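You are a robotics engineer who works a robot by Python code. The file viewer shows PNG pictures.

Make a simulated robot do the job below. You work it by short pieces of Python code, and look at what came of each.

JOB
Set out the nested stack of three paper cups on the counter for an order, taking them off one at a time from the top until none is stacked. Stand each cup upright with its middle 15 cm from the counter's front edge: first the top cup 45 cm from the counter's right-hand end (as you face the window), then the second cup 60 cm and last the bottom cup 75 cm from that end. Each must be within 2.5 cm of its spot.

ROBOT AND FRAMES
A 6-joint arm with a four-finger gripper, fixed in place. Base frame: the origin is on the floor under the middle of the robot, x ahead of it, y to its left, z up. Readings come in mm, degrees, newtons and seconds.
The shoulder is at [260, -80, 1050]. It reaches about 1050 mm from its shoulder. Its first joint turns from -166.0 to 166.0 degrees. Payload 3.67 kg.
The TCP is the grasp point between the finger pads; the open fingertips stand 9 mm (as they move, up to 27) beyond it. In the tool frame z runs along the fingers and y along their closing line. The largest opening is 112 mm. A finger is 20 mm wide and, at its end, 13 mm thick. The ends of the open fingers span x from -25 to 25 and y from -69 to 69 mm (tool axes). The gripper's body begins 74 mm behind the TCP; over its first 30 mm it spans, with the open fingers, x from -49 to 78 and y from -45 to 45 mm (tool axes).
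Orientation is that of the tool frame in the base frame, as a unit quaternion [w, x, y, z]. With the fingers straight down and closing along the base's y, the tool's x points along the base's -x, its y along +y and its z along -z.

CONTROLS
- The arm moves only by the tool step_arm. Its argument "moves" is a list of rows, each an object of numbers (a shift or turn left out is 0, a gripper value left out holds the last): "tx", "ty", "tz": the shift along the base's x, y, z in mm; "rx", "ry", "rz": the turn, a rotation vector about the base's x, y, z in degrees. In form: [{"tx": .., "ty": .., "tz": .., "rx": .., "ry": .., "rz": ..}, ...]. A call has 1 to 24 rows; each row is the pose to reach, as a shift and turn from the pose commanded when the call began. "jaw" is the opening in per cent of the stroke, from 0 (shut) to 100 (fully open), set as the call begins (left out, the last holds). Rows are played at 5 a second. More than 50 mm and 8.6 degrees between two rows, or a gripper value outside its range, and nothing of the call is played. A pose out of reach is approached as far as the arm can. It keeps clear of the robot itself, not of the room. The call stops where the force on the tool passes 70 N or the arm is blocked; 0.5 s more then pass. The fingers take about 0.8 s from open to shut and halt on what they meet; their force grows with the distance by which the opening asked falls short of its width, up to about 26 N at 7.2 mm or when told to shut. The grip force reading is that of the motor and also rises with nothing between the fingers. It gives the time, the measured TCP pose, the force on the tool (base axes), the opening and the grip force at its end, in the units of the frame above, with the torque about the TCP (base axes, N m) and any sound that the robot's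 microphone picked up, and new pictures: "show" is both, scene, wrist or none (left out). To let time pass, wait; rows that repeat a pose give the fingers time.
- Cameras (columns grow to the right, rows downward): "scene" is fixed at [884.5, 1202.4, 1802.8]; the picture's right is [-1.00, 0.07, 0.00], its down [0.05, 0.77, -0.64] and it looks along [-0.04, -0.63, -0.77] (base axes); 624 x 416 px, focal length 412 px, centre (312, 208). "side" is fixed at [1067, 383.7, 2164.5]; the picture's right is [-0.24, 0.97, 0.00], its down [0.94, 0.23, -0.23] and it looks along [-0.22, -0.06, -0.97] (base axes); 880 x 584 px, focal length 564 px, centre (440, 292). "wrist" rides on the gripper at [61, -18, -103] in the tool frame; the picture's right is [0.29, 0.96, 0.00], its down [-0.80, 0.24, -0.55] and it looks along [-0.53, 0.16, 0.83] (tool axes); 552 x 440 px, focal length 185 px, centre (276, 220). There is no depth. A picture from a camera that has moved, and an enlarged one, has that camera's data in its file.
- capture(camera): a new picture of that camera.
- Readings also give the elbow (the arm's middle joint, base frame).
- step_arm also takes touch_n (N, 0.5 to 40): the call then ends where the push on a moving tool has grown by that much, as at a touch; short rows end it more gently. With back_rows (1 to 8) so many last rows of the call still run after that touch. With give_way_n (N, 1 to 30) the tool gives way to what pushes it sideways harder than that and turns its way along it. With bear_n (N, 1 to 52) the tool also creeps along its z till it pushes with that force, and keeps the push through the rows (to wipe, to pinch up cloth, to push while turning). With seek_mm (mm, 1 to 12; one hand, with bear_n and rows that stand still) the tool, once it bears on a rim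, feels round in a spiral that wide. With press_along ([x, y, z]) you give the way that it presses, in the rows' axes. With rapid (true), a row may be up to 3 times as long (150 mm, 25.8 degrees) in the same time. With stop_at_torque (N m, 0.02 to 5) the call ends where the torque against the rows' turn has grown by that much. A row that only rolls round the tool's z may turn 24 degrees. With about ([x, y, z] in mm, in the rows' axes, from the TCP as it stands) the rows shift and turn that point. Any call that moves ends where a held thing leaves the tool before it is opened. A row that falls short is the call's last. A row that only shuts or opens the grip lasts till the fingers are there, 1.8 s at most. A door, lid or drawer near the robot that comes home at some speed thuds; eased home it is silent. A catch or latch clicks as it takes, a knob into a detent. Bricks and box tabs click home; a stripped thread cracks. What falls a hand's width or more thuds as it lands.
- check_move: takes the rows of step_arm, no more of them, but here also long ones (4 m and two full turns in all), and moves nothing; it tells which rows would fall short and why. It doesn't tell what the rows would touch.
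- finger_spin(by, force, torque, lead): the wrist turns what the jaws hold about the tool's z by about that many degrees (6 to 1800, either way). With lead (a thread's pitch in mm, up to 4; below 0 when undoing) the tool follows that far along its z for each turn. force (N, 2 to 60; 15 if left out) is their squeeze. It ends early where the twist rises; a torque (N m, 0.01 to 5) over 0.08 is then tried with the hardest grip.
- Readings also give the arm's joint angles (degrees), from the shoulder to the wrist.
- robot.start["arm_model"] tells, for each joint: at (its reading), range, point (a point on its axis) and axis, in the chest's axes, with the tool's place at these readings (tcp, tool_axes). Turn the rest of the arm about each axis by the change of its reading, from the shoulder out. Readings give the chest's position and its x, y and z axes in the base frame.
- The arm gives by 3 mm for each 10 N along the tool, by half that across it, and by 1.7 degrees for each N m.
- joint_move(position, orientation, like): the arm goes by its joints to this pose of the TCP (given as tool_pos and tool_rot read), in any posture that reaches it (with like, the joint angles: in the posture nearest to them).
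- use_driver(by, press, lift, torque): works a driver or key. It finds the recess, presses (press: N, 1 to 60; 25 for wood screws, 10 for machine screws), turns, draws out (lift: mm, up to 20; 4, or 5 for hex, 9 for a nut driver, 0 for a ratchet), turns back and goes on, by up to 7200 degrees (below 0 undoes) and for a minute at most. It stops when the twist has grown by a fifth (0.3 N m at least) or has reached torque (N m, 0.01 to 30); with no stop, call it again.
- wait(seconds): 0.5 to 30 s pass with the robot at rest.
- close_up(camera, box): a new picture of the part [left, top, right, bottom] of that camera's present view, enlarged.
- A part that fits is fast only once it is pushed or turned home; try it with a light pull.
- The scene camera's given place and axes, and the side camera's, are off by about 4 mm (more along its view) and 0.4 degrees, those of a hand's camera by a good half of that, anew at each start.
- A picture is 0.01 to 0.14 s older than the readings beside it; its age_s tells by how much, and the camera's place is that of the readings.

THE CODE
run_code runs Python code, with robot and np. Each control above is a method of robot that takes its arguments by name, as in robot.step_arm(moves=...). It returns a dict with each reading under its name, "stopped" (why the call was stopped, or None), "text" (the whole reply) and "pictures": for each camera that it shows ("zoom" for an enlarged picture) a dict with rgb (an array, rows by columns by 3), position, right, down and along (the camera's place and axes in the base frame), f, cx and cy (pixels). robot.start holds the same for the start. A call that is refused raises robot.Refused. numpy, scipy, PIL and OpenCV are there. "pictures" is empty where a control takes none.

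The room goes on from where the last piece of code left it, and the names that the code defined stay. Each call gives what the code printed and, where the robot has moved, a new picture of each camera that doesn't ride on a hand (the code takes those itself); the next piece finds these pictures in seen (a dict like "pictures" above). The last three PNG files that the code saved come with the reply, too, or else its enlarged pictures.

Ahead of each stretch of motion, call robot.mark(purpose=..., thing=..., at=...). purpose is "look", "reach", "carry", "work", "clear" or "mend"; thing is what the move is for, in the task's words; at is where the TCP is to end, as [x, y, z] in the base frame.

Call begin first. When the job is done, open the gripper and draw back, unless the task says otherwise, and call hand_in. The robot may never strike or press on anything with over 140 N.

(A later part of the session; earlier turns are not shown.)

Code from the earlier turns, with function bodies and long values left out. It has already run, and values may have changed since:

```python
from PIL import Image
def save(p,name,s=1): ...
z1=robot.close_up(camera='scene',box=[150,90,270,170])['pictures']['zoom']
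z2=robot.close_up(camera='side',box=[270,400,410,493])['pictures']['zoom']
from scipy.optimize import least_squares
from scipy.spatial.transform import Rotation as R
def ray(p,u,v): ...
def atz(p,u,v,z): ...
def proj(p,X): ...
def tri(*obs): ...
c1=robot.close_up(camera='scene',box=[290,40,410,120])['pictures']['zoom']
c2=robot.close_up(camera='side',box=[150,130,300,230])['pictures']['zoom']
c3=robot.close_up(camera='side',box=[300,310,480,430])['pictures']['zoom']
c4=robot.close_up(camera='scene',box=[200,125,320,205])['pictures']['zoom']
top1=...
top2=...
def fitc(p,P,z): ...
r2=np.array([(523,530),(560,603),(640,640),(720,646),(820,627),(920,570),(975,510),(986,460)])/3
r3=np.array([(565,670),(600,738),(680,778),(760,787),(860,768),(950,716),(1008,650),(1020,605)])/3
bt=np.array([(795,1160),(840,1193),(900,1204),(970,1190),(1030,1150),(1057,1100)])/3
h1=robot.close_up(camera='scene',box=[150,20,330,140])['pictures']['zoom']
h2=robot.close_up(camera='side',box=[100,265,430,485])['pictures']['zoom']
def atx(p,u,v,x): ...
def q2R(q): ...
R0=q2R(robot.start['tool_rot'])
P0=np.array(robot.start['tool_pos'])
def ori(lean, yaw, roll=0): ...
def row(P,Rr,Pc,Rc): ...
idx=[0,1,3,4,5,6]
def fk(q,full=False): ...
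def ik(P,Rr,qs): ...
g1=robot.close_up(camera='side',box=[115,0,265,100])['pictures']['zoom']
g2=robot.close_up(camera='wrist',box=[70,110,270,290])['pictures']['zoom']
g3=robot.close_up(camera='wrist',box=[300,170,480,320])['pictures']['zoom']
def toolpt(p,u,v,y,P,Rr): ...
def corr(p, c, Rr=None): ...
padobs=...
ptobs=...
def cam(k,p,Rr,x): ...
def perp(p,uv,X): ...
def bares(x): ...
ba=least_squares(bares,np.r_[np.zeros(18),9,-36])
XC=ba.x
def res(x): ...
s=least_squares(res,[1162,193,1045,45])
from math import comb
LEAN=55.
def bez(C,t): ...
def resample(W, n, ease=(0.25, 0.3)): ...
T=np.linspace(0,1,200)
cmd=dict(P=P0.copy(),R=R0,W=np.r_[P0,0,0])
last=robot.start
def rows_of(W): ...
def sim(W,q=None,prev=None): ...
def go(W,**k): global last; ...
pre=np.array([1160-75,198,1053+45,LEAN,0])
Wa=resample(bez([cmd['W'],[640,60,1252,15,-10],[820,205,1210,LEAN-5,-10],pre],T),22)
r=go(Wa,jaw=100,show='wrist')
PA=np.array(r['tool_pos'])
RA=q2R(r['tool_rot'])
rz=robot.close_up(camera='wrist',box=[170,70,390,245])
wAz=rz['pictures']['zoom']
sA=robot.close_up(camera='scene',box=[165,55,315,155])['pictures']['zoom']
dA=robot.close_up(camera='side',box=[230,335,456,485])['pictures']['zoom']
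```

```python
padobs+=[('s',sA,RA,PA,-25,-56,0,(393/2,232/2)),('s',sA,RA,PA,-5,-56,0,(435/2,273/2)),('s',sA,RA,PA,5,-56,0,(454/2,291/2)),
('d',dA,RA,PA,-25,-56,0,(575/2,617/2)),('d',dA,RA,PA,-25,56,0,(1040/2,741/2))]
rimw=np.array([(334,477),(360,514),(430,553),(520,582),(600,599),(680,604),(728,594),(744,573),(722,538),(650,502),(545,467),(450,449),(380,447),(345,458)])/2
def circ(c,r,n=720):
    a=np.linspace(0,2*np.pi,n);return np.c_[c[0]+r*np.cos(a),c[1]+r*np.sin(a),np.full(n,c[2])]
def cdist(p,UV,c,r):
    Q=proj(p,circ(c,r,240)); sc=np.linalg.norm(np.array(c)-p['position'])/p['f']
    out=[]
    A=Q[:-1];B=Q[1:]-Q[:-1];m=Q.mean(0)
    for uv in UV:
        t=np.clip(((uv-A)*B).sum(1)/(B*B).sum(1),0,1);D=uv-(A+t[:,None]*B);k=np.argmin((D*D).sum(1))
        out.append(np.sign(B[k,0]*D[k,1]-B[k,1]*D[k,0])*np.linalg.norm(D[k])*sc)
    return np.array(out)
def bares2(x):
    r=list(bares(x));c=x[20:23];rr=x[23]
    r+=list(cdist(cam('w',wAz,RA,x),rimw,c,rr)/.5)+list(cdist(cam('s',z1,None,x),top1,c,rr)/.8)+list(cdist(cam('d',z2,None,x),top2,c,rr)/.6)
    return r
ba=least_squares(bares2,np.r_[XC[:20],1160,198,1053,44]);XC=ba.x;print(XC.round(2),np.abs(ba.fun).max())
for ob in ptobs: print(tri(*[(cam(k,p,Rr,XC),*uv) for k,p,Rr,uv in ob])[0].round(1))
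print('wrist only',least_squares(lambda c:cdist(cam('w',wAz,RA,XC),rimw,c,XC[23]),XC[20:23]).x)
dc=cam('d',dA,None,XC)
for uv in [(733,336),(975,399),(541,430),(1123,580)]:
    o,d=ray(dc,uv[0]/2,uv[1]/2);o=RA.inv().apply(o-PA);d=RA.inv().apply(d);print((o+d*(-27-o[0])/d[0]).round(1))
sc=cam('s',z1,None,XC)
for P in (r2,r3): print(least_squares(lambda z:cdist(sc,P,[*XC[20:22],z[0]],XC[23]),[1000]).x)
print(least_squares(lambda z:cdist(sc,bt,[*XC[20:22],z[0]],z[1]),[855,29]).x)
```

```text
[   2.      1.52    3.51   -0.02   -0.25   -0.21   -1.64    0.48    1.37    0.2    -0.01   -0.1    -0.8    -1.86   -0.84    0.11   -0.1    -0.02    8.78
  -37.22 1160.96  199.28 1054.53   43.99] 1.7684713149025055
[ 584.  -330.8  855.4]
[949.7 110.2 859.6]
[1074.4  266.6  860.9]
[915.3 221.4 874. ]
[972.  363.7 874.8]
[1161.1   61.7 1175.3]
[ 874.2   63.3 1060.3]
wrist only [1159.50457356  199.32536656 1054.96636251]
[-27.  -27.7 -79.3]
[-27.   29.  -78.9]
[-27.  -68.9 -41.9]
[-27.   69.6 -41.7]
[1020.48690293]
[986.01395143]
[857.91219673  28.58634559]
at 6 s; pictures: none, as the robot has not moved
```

```python
G1=np.array([1155.3,199,1056.6,LEAN,0])
Wb=resample(bez([cmd['W'],G1],T),7,(.3,.5))
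r=go(Wb)
def look(tag='',sbox=[150,70,300,170],dbox=[230,355,456,505],wbox=[120,20,460,330]):
    global wz,sz,dz
    wz=robot.close_up(camera='wrist',box=wbox)['pictures']['zoom']
    sz=robot.close_up(camera='scene',box=sbox)['pictures']['zoom']
    dz=robot.close_up(camera='side',box=dbox)['pictures']['zoom']
    save(wz,'a.png',2);save(sz,'b.png',2);save(dz,'c.png',1)
if not r['stopped'] and np.linalg.norm(np.array(r['tool_pos'])-G1[:3])<2.5 and np.linalg.norm(r['wrist_force'])<2.5:
    r=go([G1],jaw=75)
look()
```

```text
t: 7.4
tool_pos: [1155.5, 198.6, 1056.8]
tool_rot: [0.461, 0.0, 0.888, -0.001]
wrist_force: [-0.4, -1.5, -0.1]
torque: [-0.02, 0.0, 0.01]
width: 111.8
grasp_force: 0.0
joint angles: [-24.6, 54.8, 0.0, 59.6, -57.9, 23.9, 70.3]
elbow: [593.5, 73.9, 1261.1]
joints allow a turn about the tool's z of: [100.0, -240.0]
chest position: [261.9, 1.6, 1049.1]
chest axes: [[1.0, 0.0, -0.0019], [0.0, 1.0, -0.0005], [0.0019, 0.0005, 1.0]]
t: 8.2
tool_pos: [1155.3, 199.8, 1058.2]
tool_rot: [0.461, 0.0, 0.888, -0.002]
wrist_force: [-0.4, 0.0, 0.8]
mean force: [0.46, -0.19, 0.31]
torque: [-0.04, -0.05, 0.02]
width: 84.8
grasp_force: 1.7
joint angles: [-24.6, 54.9, 0.0, 59.3, -57.5, 24.1, 69.9]
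elbow: [594.0, 73.2, 1258.2]
joints allow a turn about the tool's z of: [100.0, -240.0]
chest position: [261.9, 1.6, 1049.1]
chest axes: [[1.0, 0.0, -0.0019], [0.0, 1.0, -0.0005], [0.0019, 0.0005, 1.0]]
at 8 s; pictures: scene, side, a.png, b.png, c.png
```

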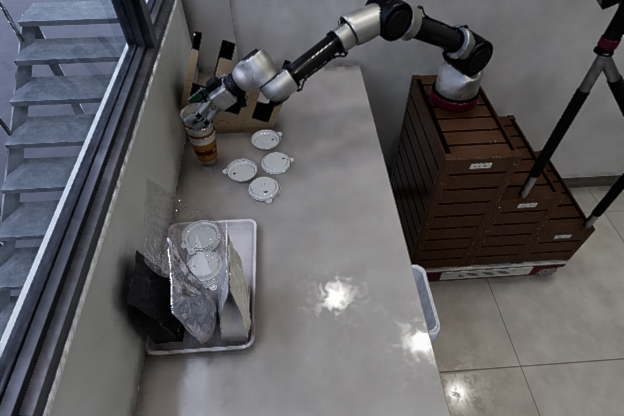

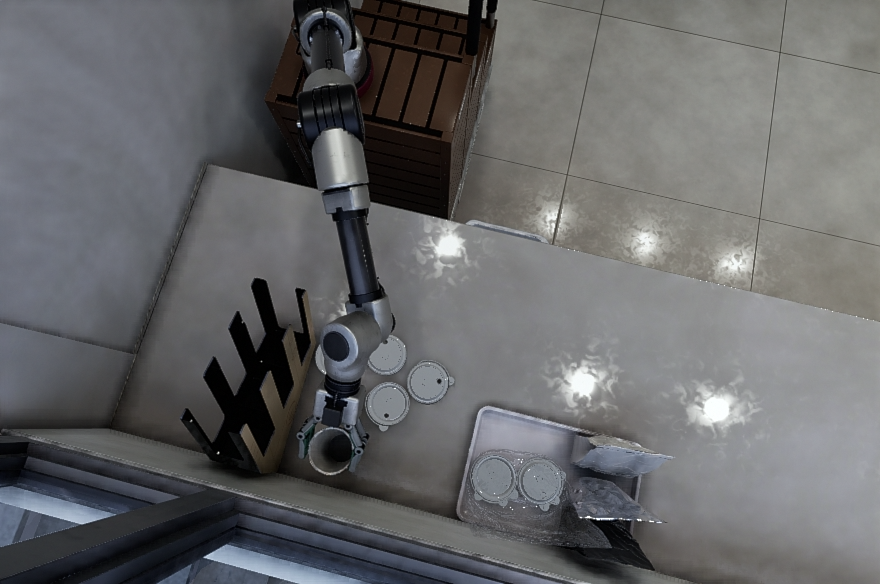

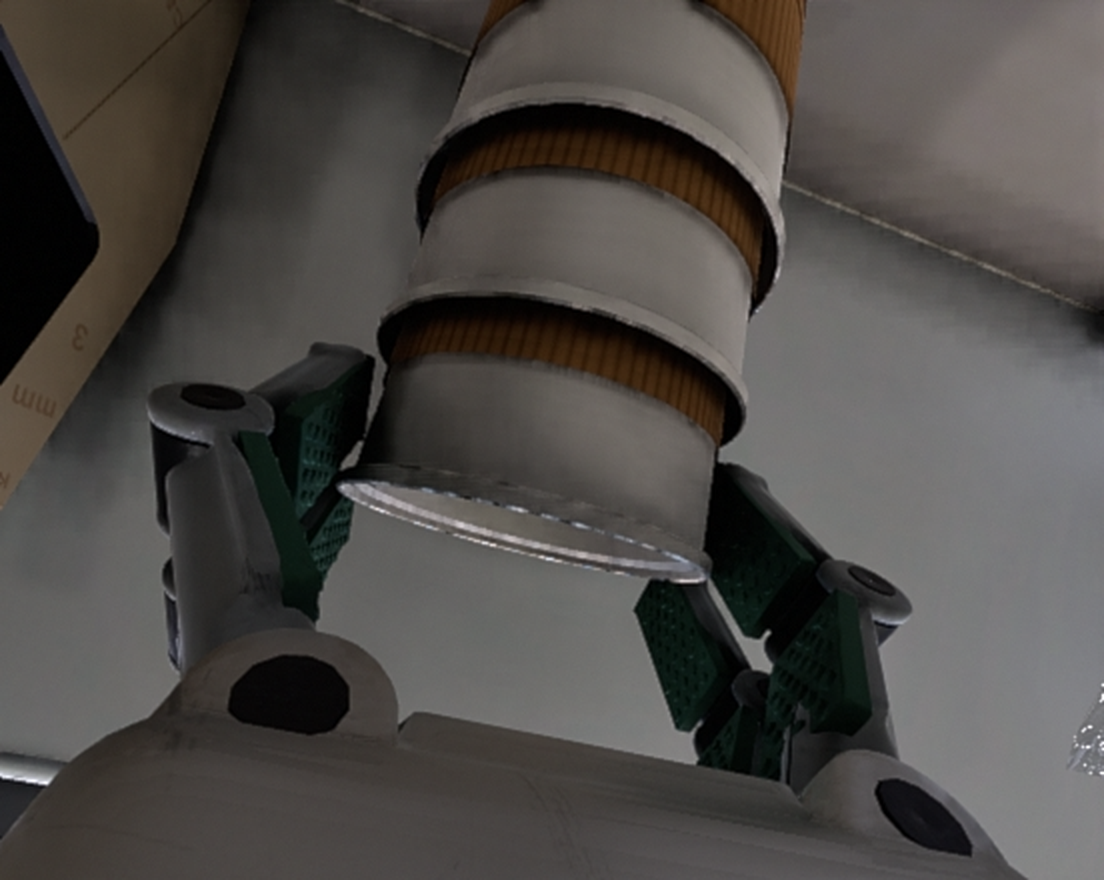

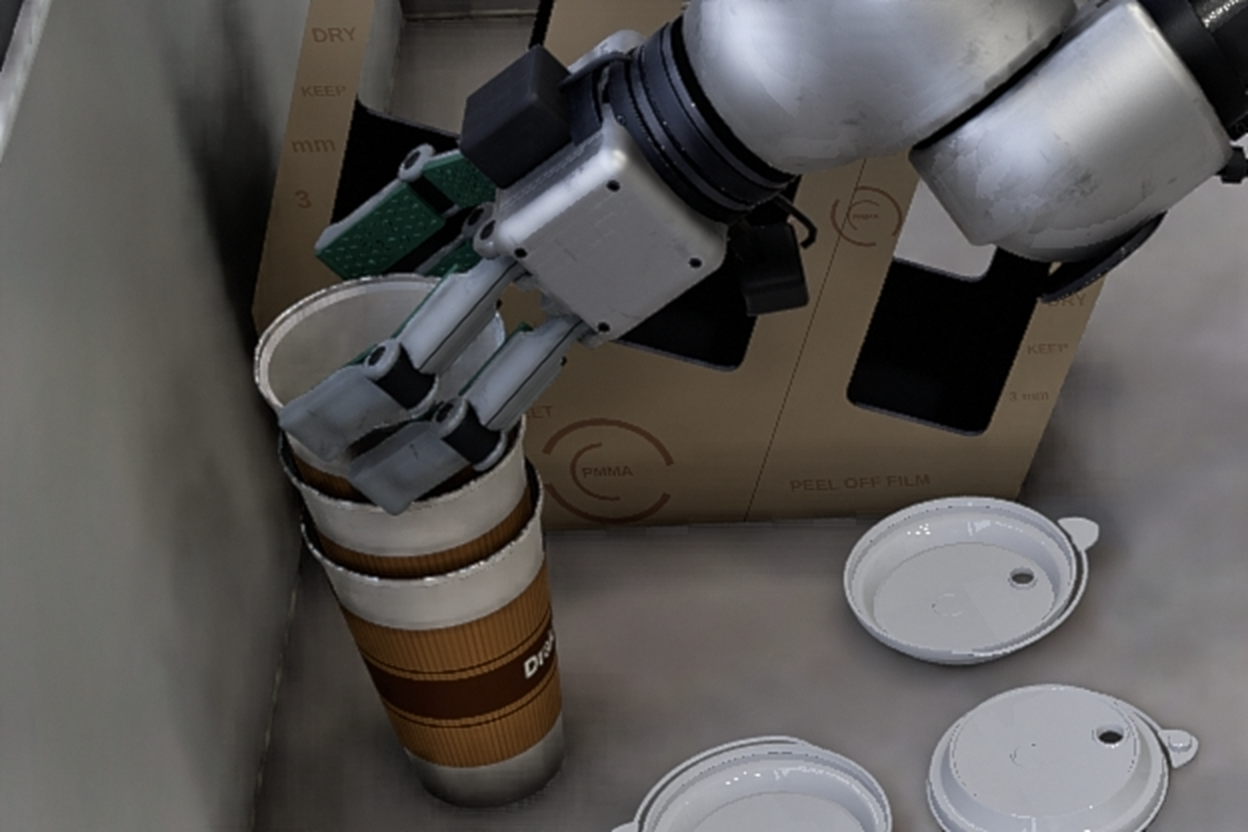

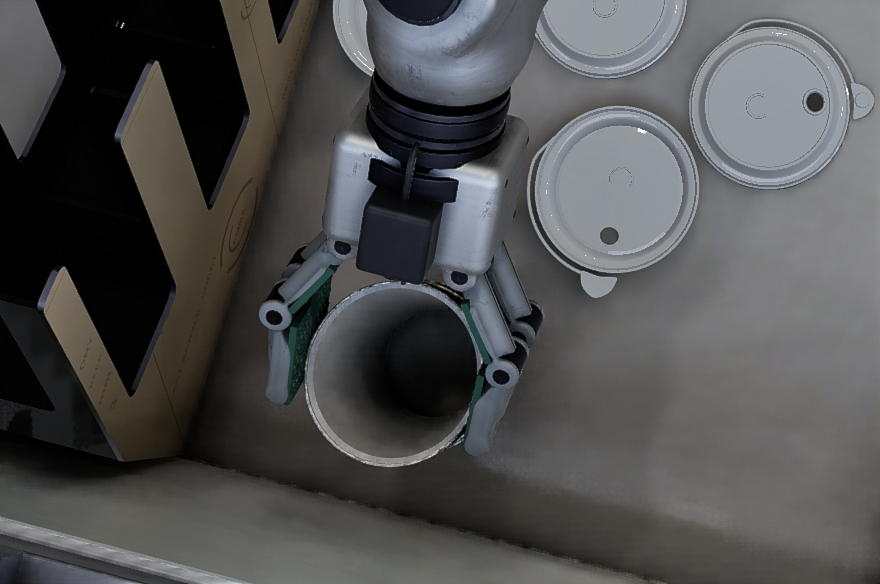

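```python
r=go([G1],jaw=72)
look()
```

```text
t: 9.0
tool_pos: [1155.1, 199.1, 1057.6]
tool_rot: [0.464, 0.0, 0.886, -0.002]
wrist_force: [0.1, -0.3, 1.4]
mean force: [0.2, 0.09, 0.97]
torque: [0.03, 0.01, 0.03]
width: 84.3
grasp_force: 10.2
joint angles: [-24.5, 54.5, 0.0, 60.5, -59.9, 23.4, 72.2]
elbow: [595.9, 73.3, 1265.7]
joints allow a turn about the tool's z of: [100.0, -240.0]
chest position: [261.8, 1.6, 1049.2]
chest axes: [[1.0, 0.0, -0.0018], [0.0, 1.0, -0.0004], [0.0018, 0.0004, 1.0]]
at 9 s; pictures: scene, side, a.png, b.png, c.png
```

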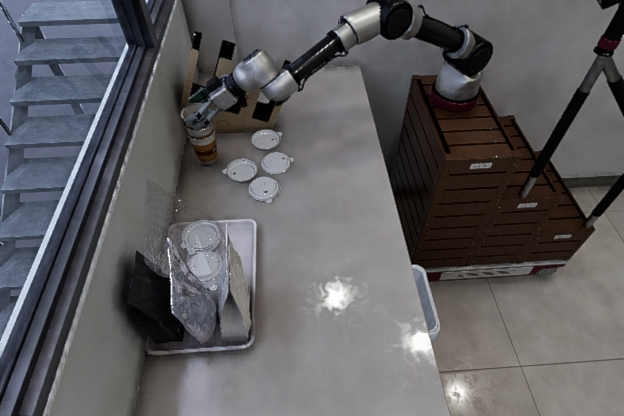

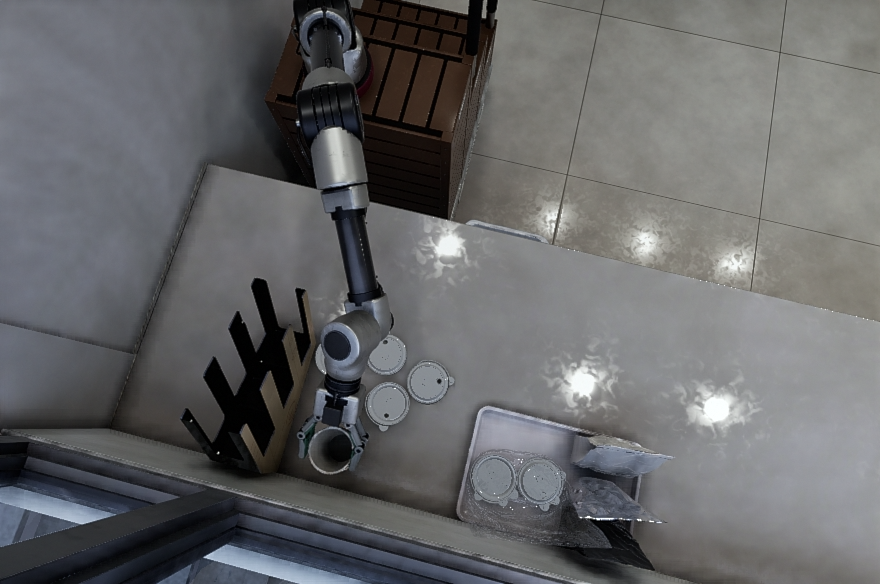

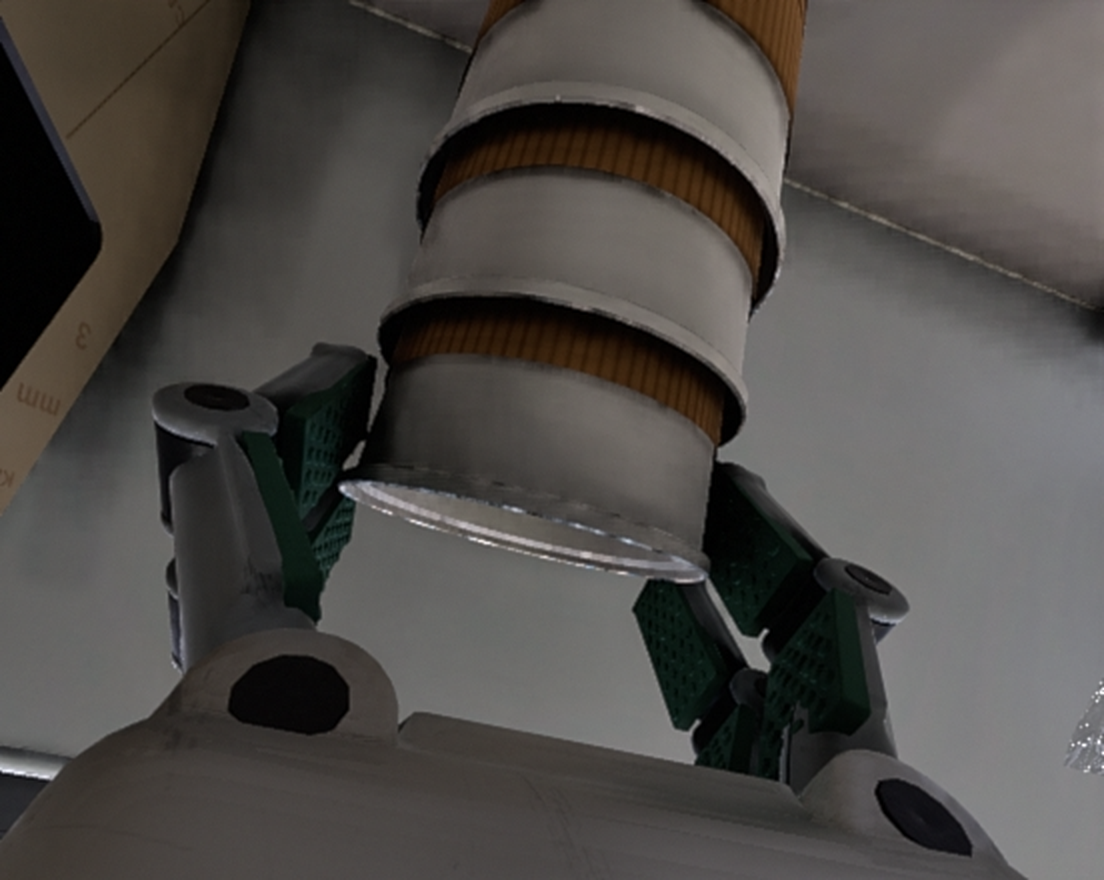

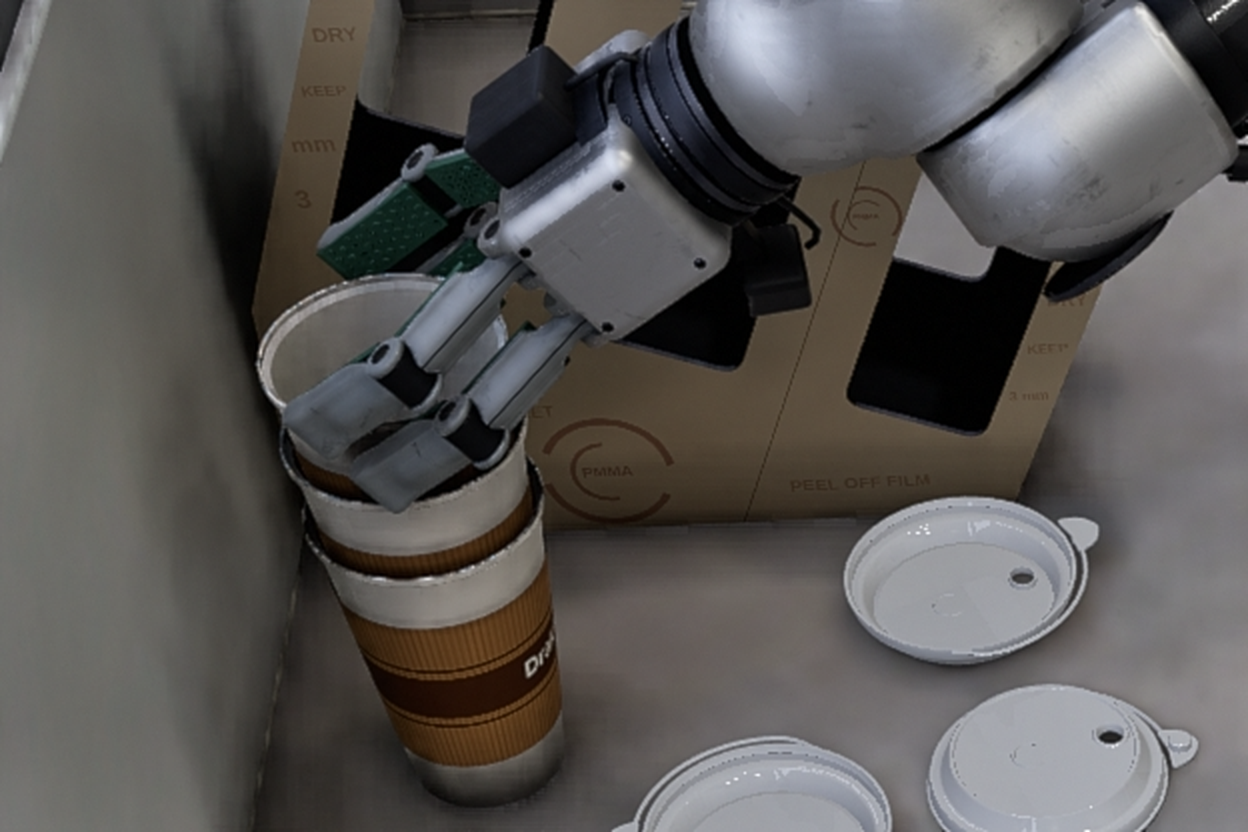

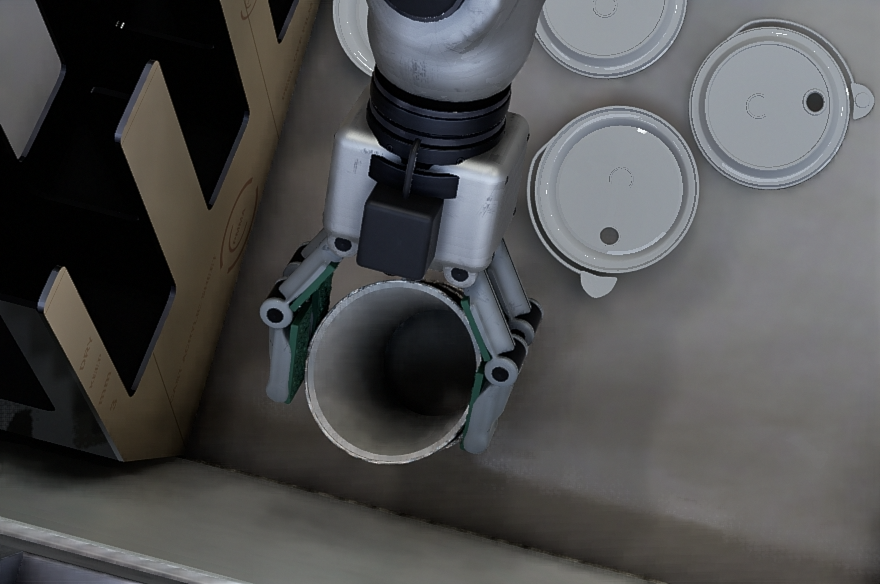

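```python
robot.mark(purpose='carry',thing='top cup',at=[730,122,988])
up=lambda w,d: np.array(w,float)+[0,0,d,0,0]
r=go(resample(bez([G1,up(G1,35)],T),5,(.5,.3)))
look()
```

```text
t: 11.6
tool_pos: [1154.9, 200.5, 1092.3]
tool_rot: [0.463, 0.0, 0.886, -0.003]
wrist_force: [-0.2, 0.3, 0.2]
torque: [-0.02, -0.03, -0.01]
width: 80.8
grasp_force: 0.0
joint angles: [-25.2, 53.9, 0.0, 55.5, -50.4, 27.3, 62.0]
elbow: [592.0, 72.9, 1270.2]
joints allow a turn about the tool's z of: [110.0, -230.0]
chest position: [261.8, 1.6, 1049.2]
chest axes: [[1.0, 0.0, -0.0018], [0.0, 1.0, -0.0005], [0.0018, 0.0005, 1.0]]
stopped in row 5: the held thing left the tool; the commanded pose is now the measured one
at 12 s; pictures: scene, side, a.png, b.png, c.png
```

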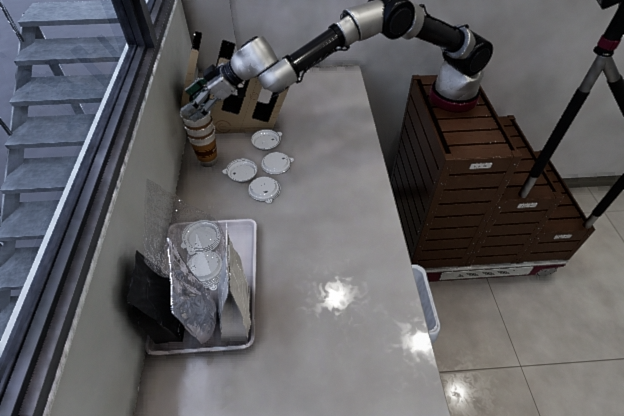

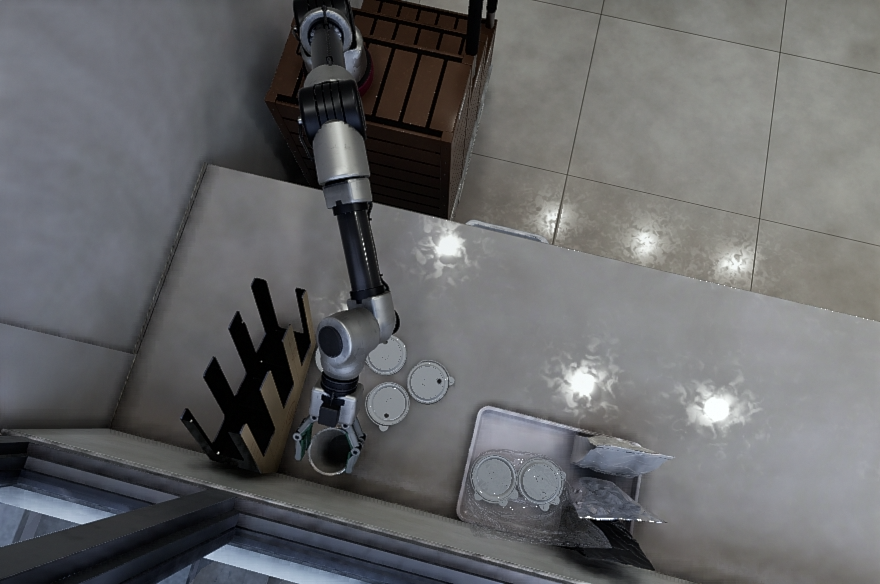

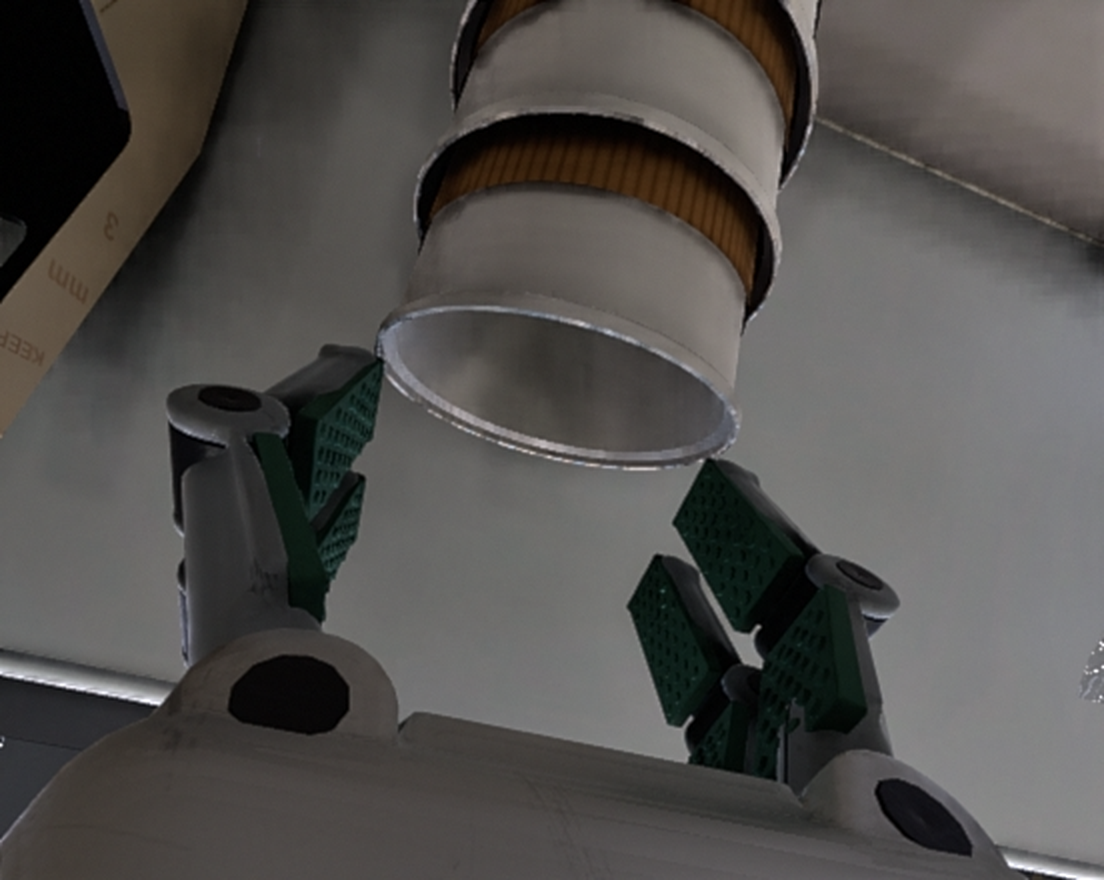

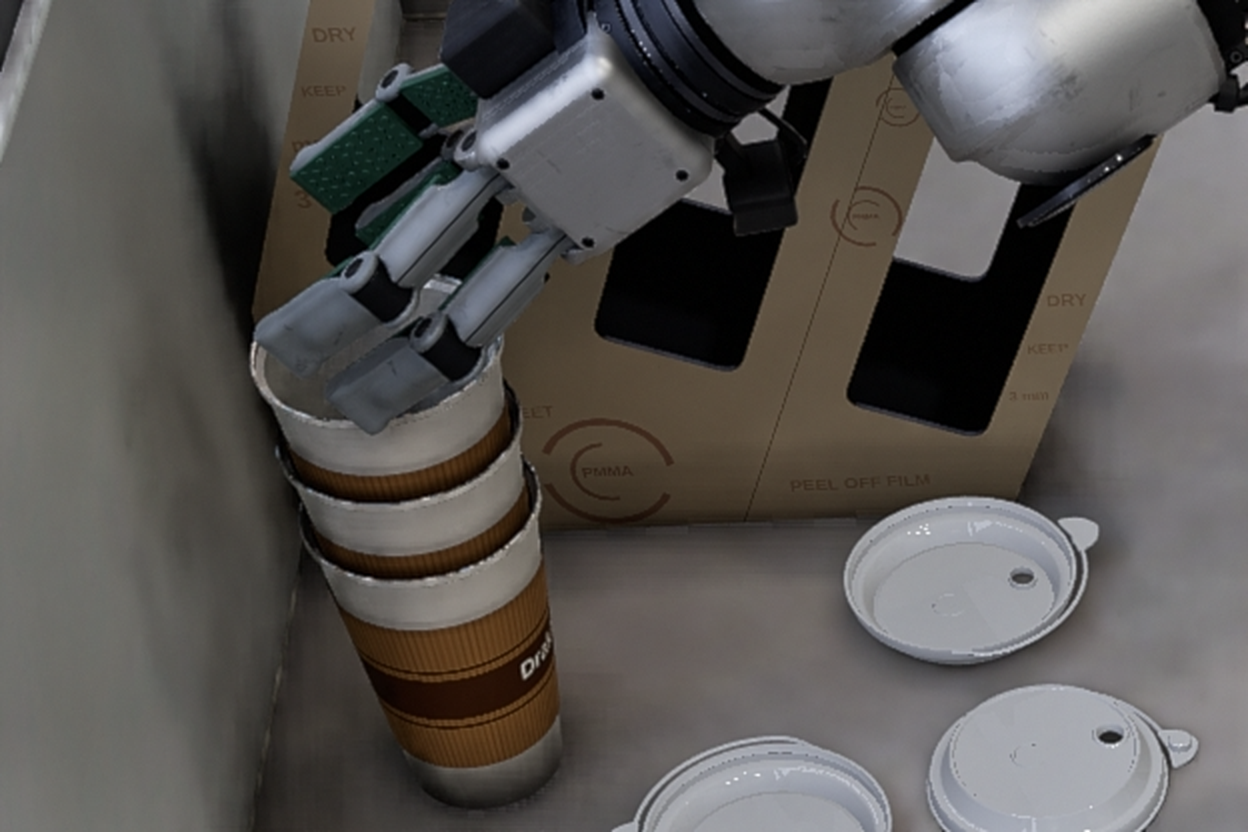

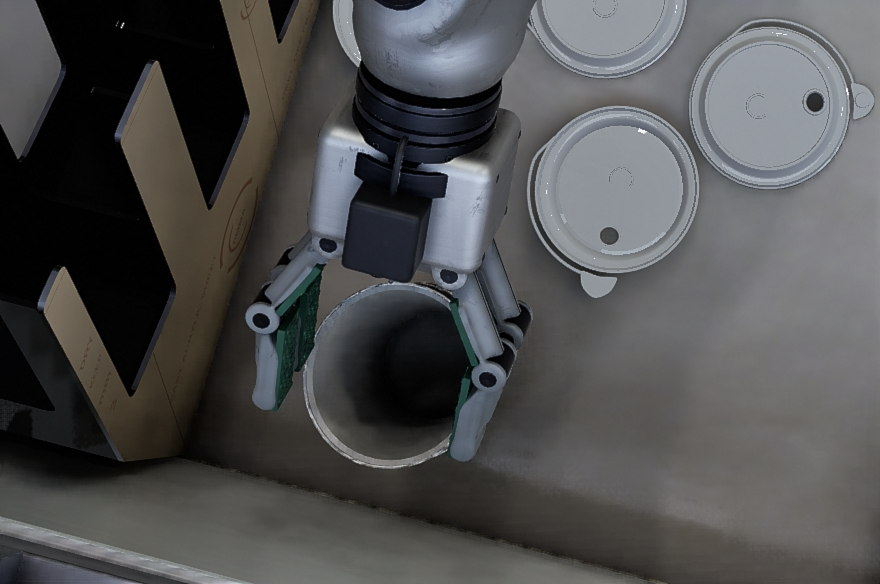

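```python
z1b=robot.close_up(camera='scene',box=[150,90,270,170])['pictures']['zoom']
z2b=robot.close_up(camera='side',box=[270,400,410,493])['pictures']['zoom']
a=np.concatenate([z1['rgb'][40:416,130:380],z1b['rgb'][40:416,130:380]],1)
Image.fromarray(a).resize((1500,1128),Image.LANCZOS).save('a.png')
a=np.concatenate([z2['rgb'][130:500,200:620],z2b['rgb'][130:500,200:620]],1)
a=(255*(a/255.)**.6).astype(np.uint8)
Image.fromarray(a).resize((1680,740),Image.LANCZOS).save('b.png')
wq=robot.close_up(camera='wrist',box=[190,60,400,228])['pictures']['zoom'];save(wq,'c.png',3)
PB=np.array(last['tool_pos']);RB=q2R(last['tool_rot'])
print({k:v for k,v in last.items() if k not in('pictures','text')})
```

```text
{'stopped': 'stopped in row 5: the held thing left the tool; the commanded pose is now the measured one', 't': 11.6, 'tool_pos': [1154.9, 200.5, 1092.3], 'tool_rot': [0.463, 0.0, 0.886, -0.003], 'wrist_force': [-0.2, 0.3, 0.2], 'torque': [-0.02, -0.03, -0.01], 'width': 80.8, 'grasp_force': 0.0, 'joint angles': [-25.2, 53.9, 0.0, 55.5, -50.4, 27.3, 62.0], 'elbow': [592.0, 72.9, 1270.2], "joints allow a turn about the tool's z of": [110.0, -230.0], 'chest position': [261.8, 1.6, 1049.2], 'chest axes': [[1.0, 0.0, -0.0018], [0.0, 1.0, -0.0005], [0.0018, 0.0005, 1.0]], 'stopped in row 5': 'the held thing left the tool; the commanded pose is now the measured one'}
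at 12 s; pictures: a.png, b.png, c.png
```

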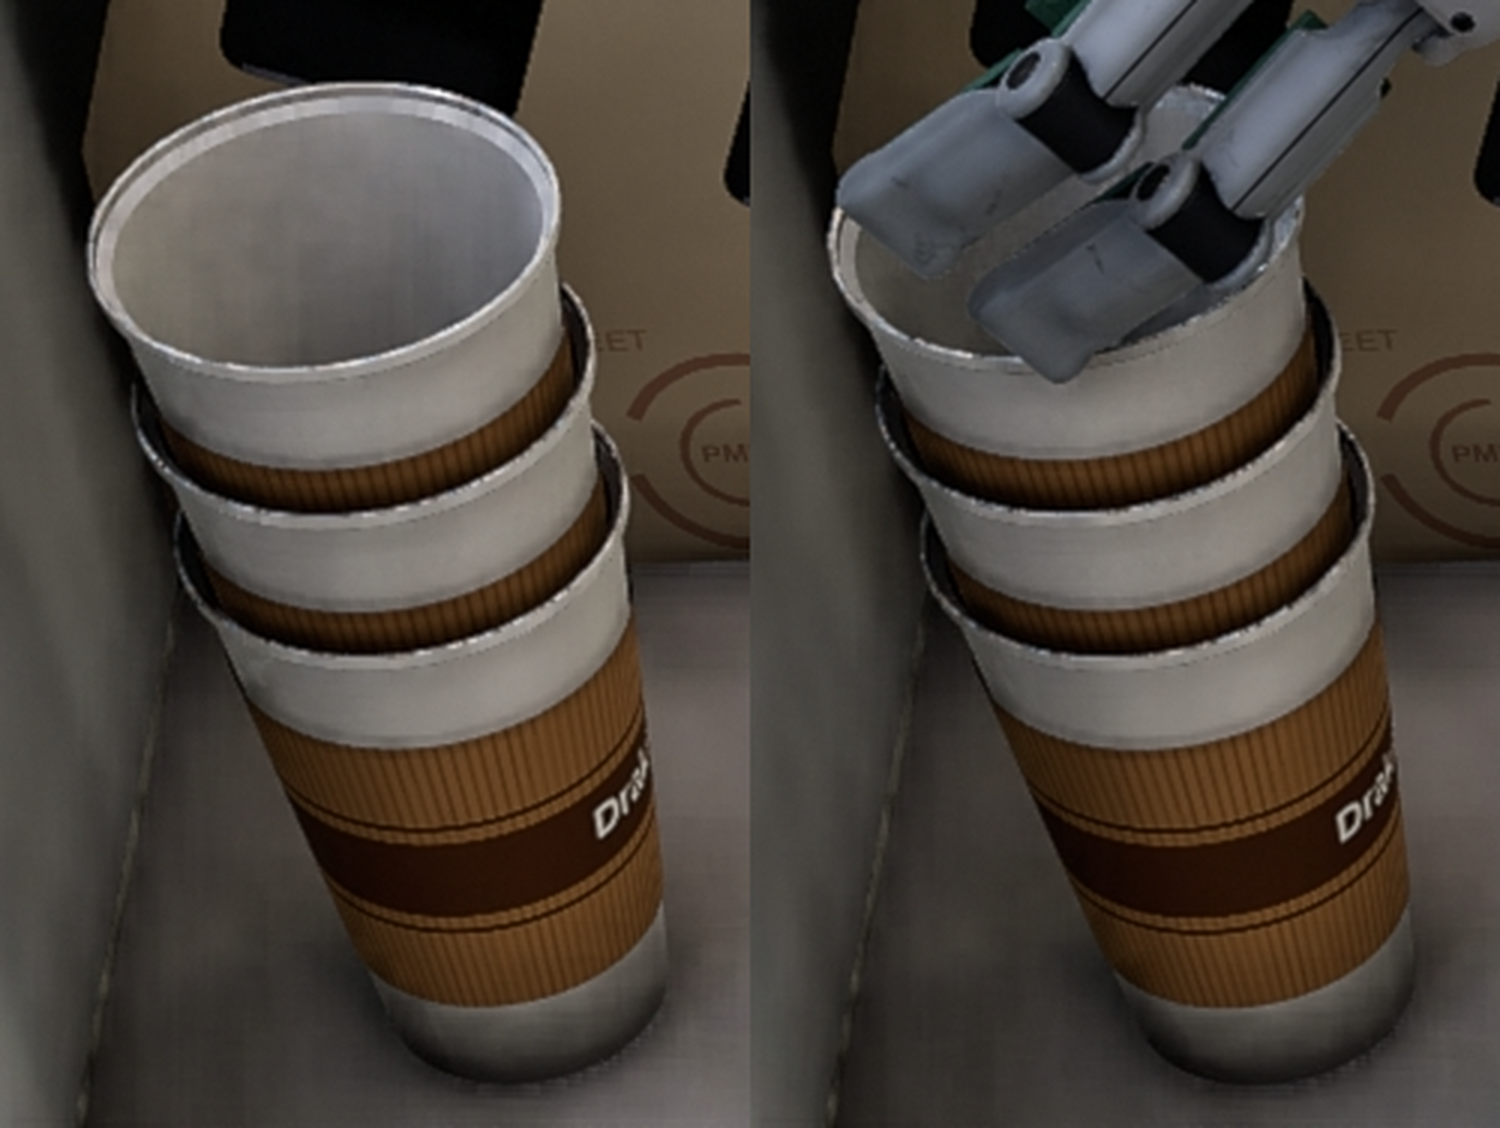

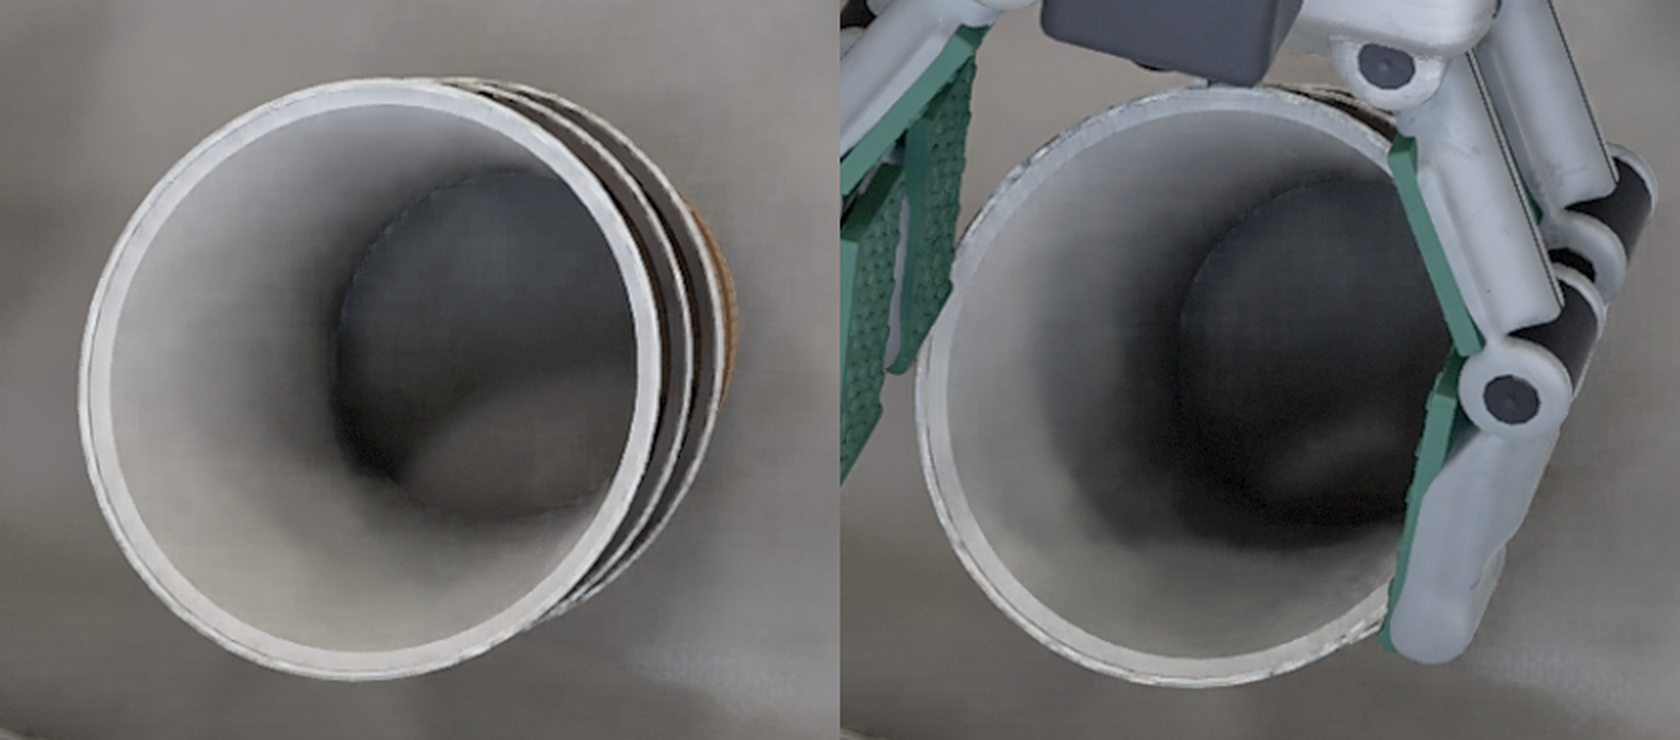

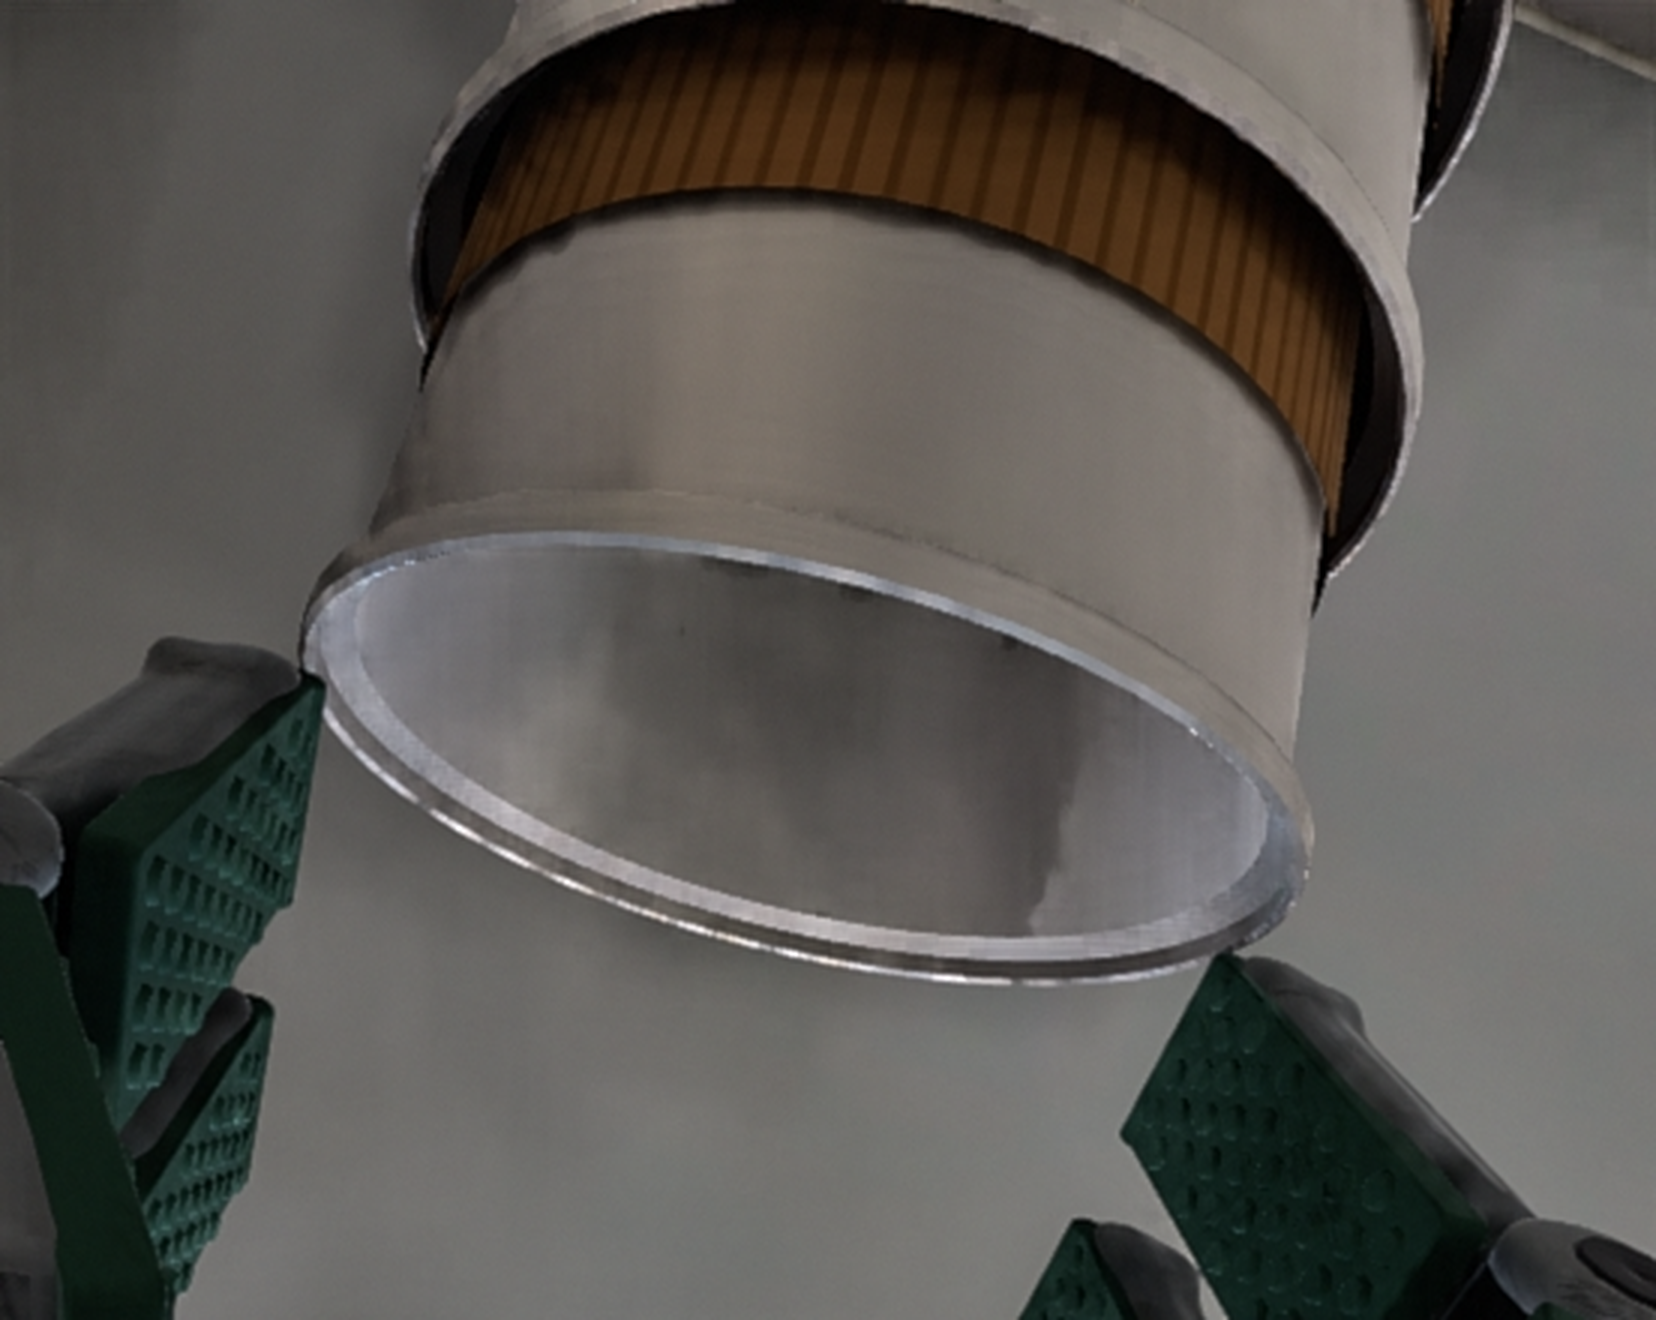

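```python
rimq=np.array([(302,650),(345,750),(450,832),(600,902),(800,962),(1000,986),(1150,976),(1270,930),(1308,865),(1230,745),(1050,640),(850,574),(650,538),(500,536),(380,566),(320,610)])/3
c=cam('w',wq,RB,XC)
s=least_squares(lambda x:cdist(c,rimq,x,XC[23]),XC[20:23]);print(s.x,s.fun.round(1))
topb=np.array([(915,390),(1215,86),(1200,688),(1000,172),(1000,606)],float);topb=(topb-[840,0])/2+[200,130]
s=least_squares(lambda x:np.r_[cdist(c,rimq,x,XC[23]),cdist(cam('d',z2b,None,XC),topb,x,XC[23])],XC[20:23]);print(s.x,s.fun.round(1))
```

```text
[1163.16952848  201.5527556  1056.88887468] [-0.2  0.3  0.5  0.4  0.5  0.2 -0.2 -0.4 -0.   0.1  0.2  0.1  0.3  0.3 -0.2 -0.4]
[1161.72853679  200.84555639 1057.70443403] [-1.4 -0.4  0.   0.   0.2 -0.1 -0.5 -0.7 -0.1  0.2  0.2  0.1  0.1 -0.  -0.8 -1.5  1.3 -0.1 -0.5  2.2  0.3]
at 12 s; pictures: none, as the robot has not moved
```

```python
G1=np.array([1161,200,1055.3,LEAN,0])
robot.mark(purpose='mend',thing='top cup',at=G1[:3].tolist())
cmd['R']=q2R(last['tool_rot'])
r=robot.step_arm(moves=[dict(tx=0)],jaw=94);last=r;print(r['width'])
r=go(resample(bez([cmd['W'],G1],T),4,(.4,.5)))
if not r['stopped']:
    r=go([G1],jaw=71.5)
look(wbox=[190,90,400,258]);keep1=(wz,sz,dz)
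```

```text
104.7
t: 13.5
tool_pos: [1161.2, 199.3, 1055.0]
tool_rot: [0.462, 0.002, 0.887, 0.0]
wrist_force: [0.1, -0.3, 0.3]
torque: [0.0, 0.0, -0.01]
width: 104.7
grasp_force: 0.0
joint angles: [-24.5, 55.9, 0.0, 57.5, -56.3, 24.1, 68.6]
elbow: [603.6, 75.2, 1251.4]
joints allow a turn about the tool's z of: [100.0, -240.0]
chest position: [261.9, 1.6, 1049.1]
chest axes: [[1.0, 0.0, -0.0019], [0.0, 1.0, -0.0005], [0.0019, 0.0005, 1.0]]
t: 14.9
tool_pos: [1161.1, 200.7, 1056.2]
tool_rot: [0.461, 0.001, 0.887, -0.001]
wrist_force: [-0.8, -0.2, 0.3]
mean force: [0.11, -0.03, 0.64]
torque: [-0.07, 0.01, -0.02]
width: 82.3
grasp_force: 7.0
joint angles: [-24.6, 56.1, 0.0, 57.0, -55.4, 24.5, 67.6]
elbow: [598.8, 75.4, 1251.0]
joints allow a turn about the tool's z of: [100.0, -240.0]
chest position: [261.8, 1.6, 1049.2]
chest axes: [[1.0, 0.0, -0.0018], [0.0, 1.0, -0.0005], [0.0018, 0.0005, 1.0]]
at 15 s; pictures: scene, side, a.png, b.png, c.png
```

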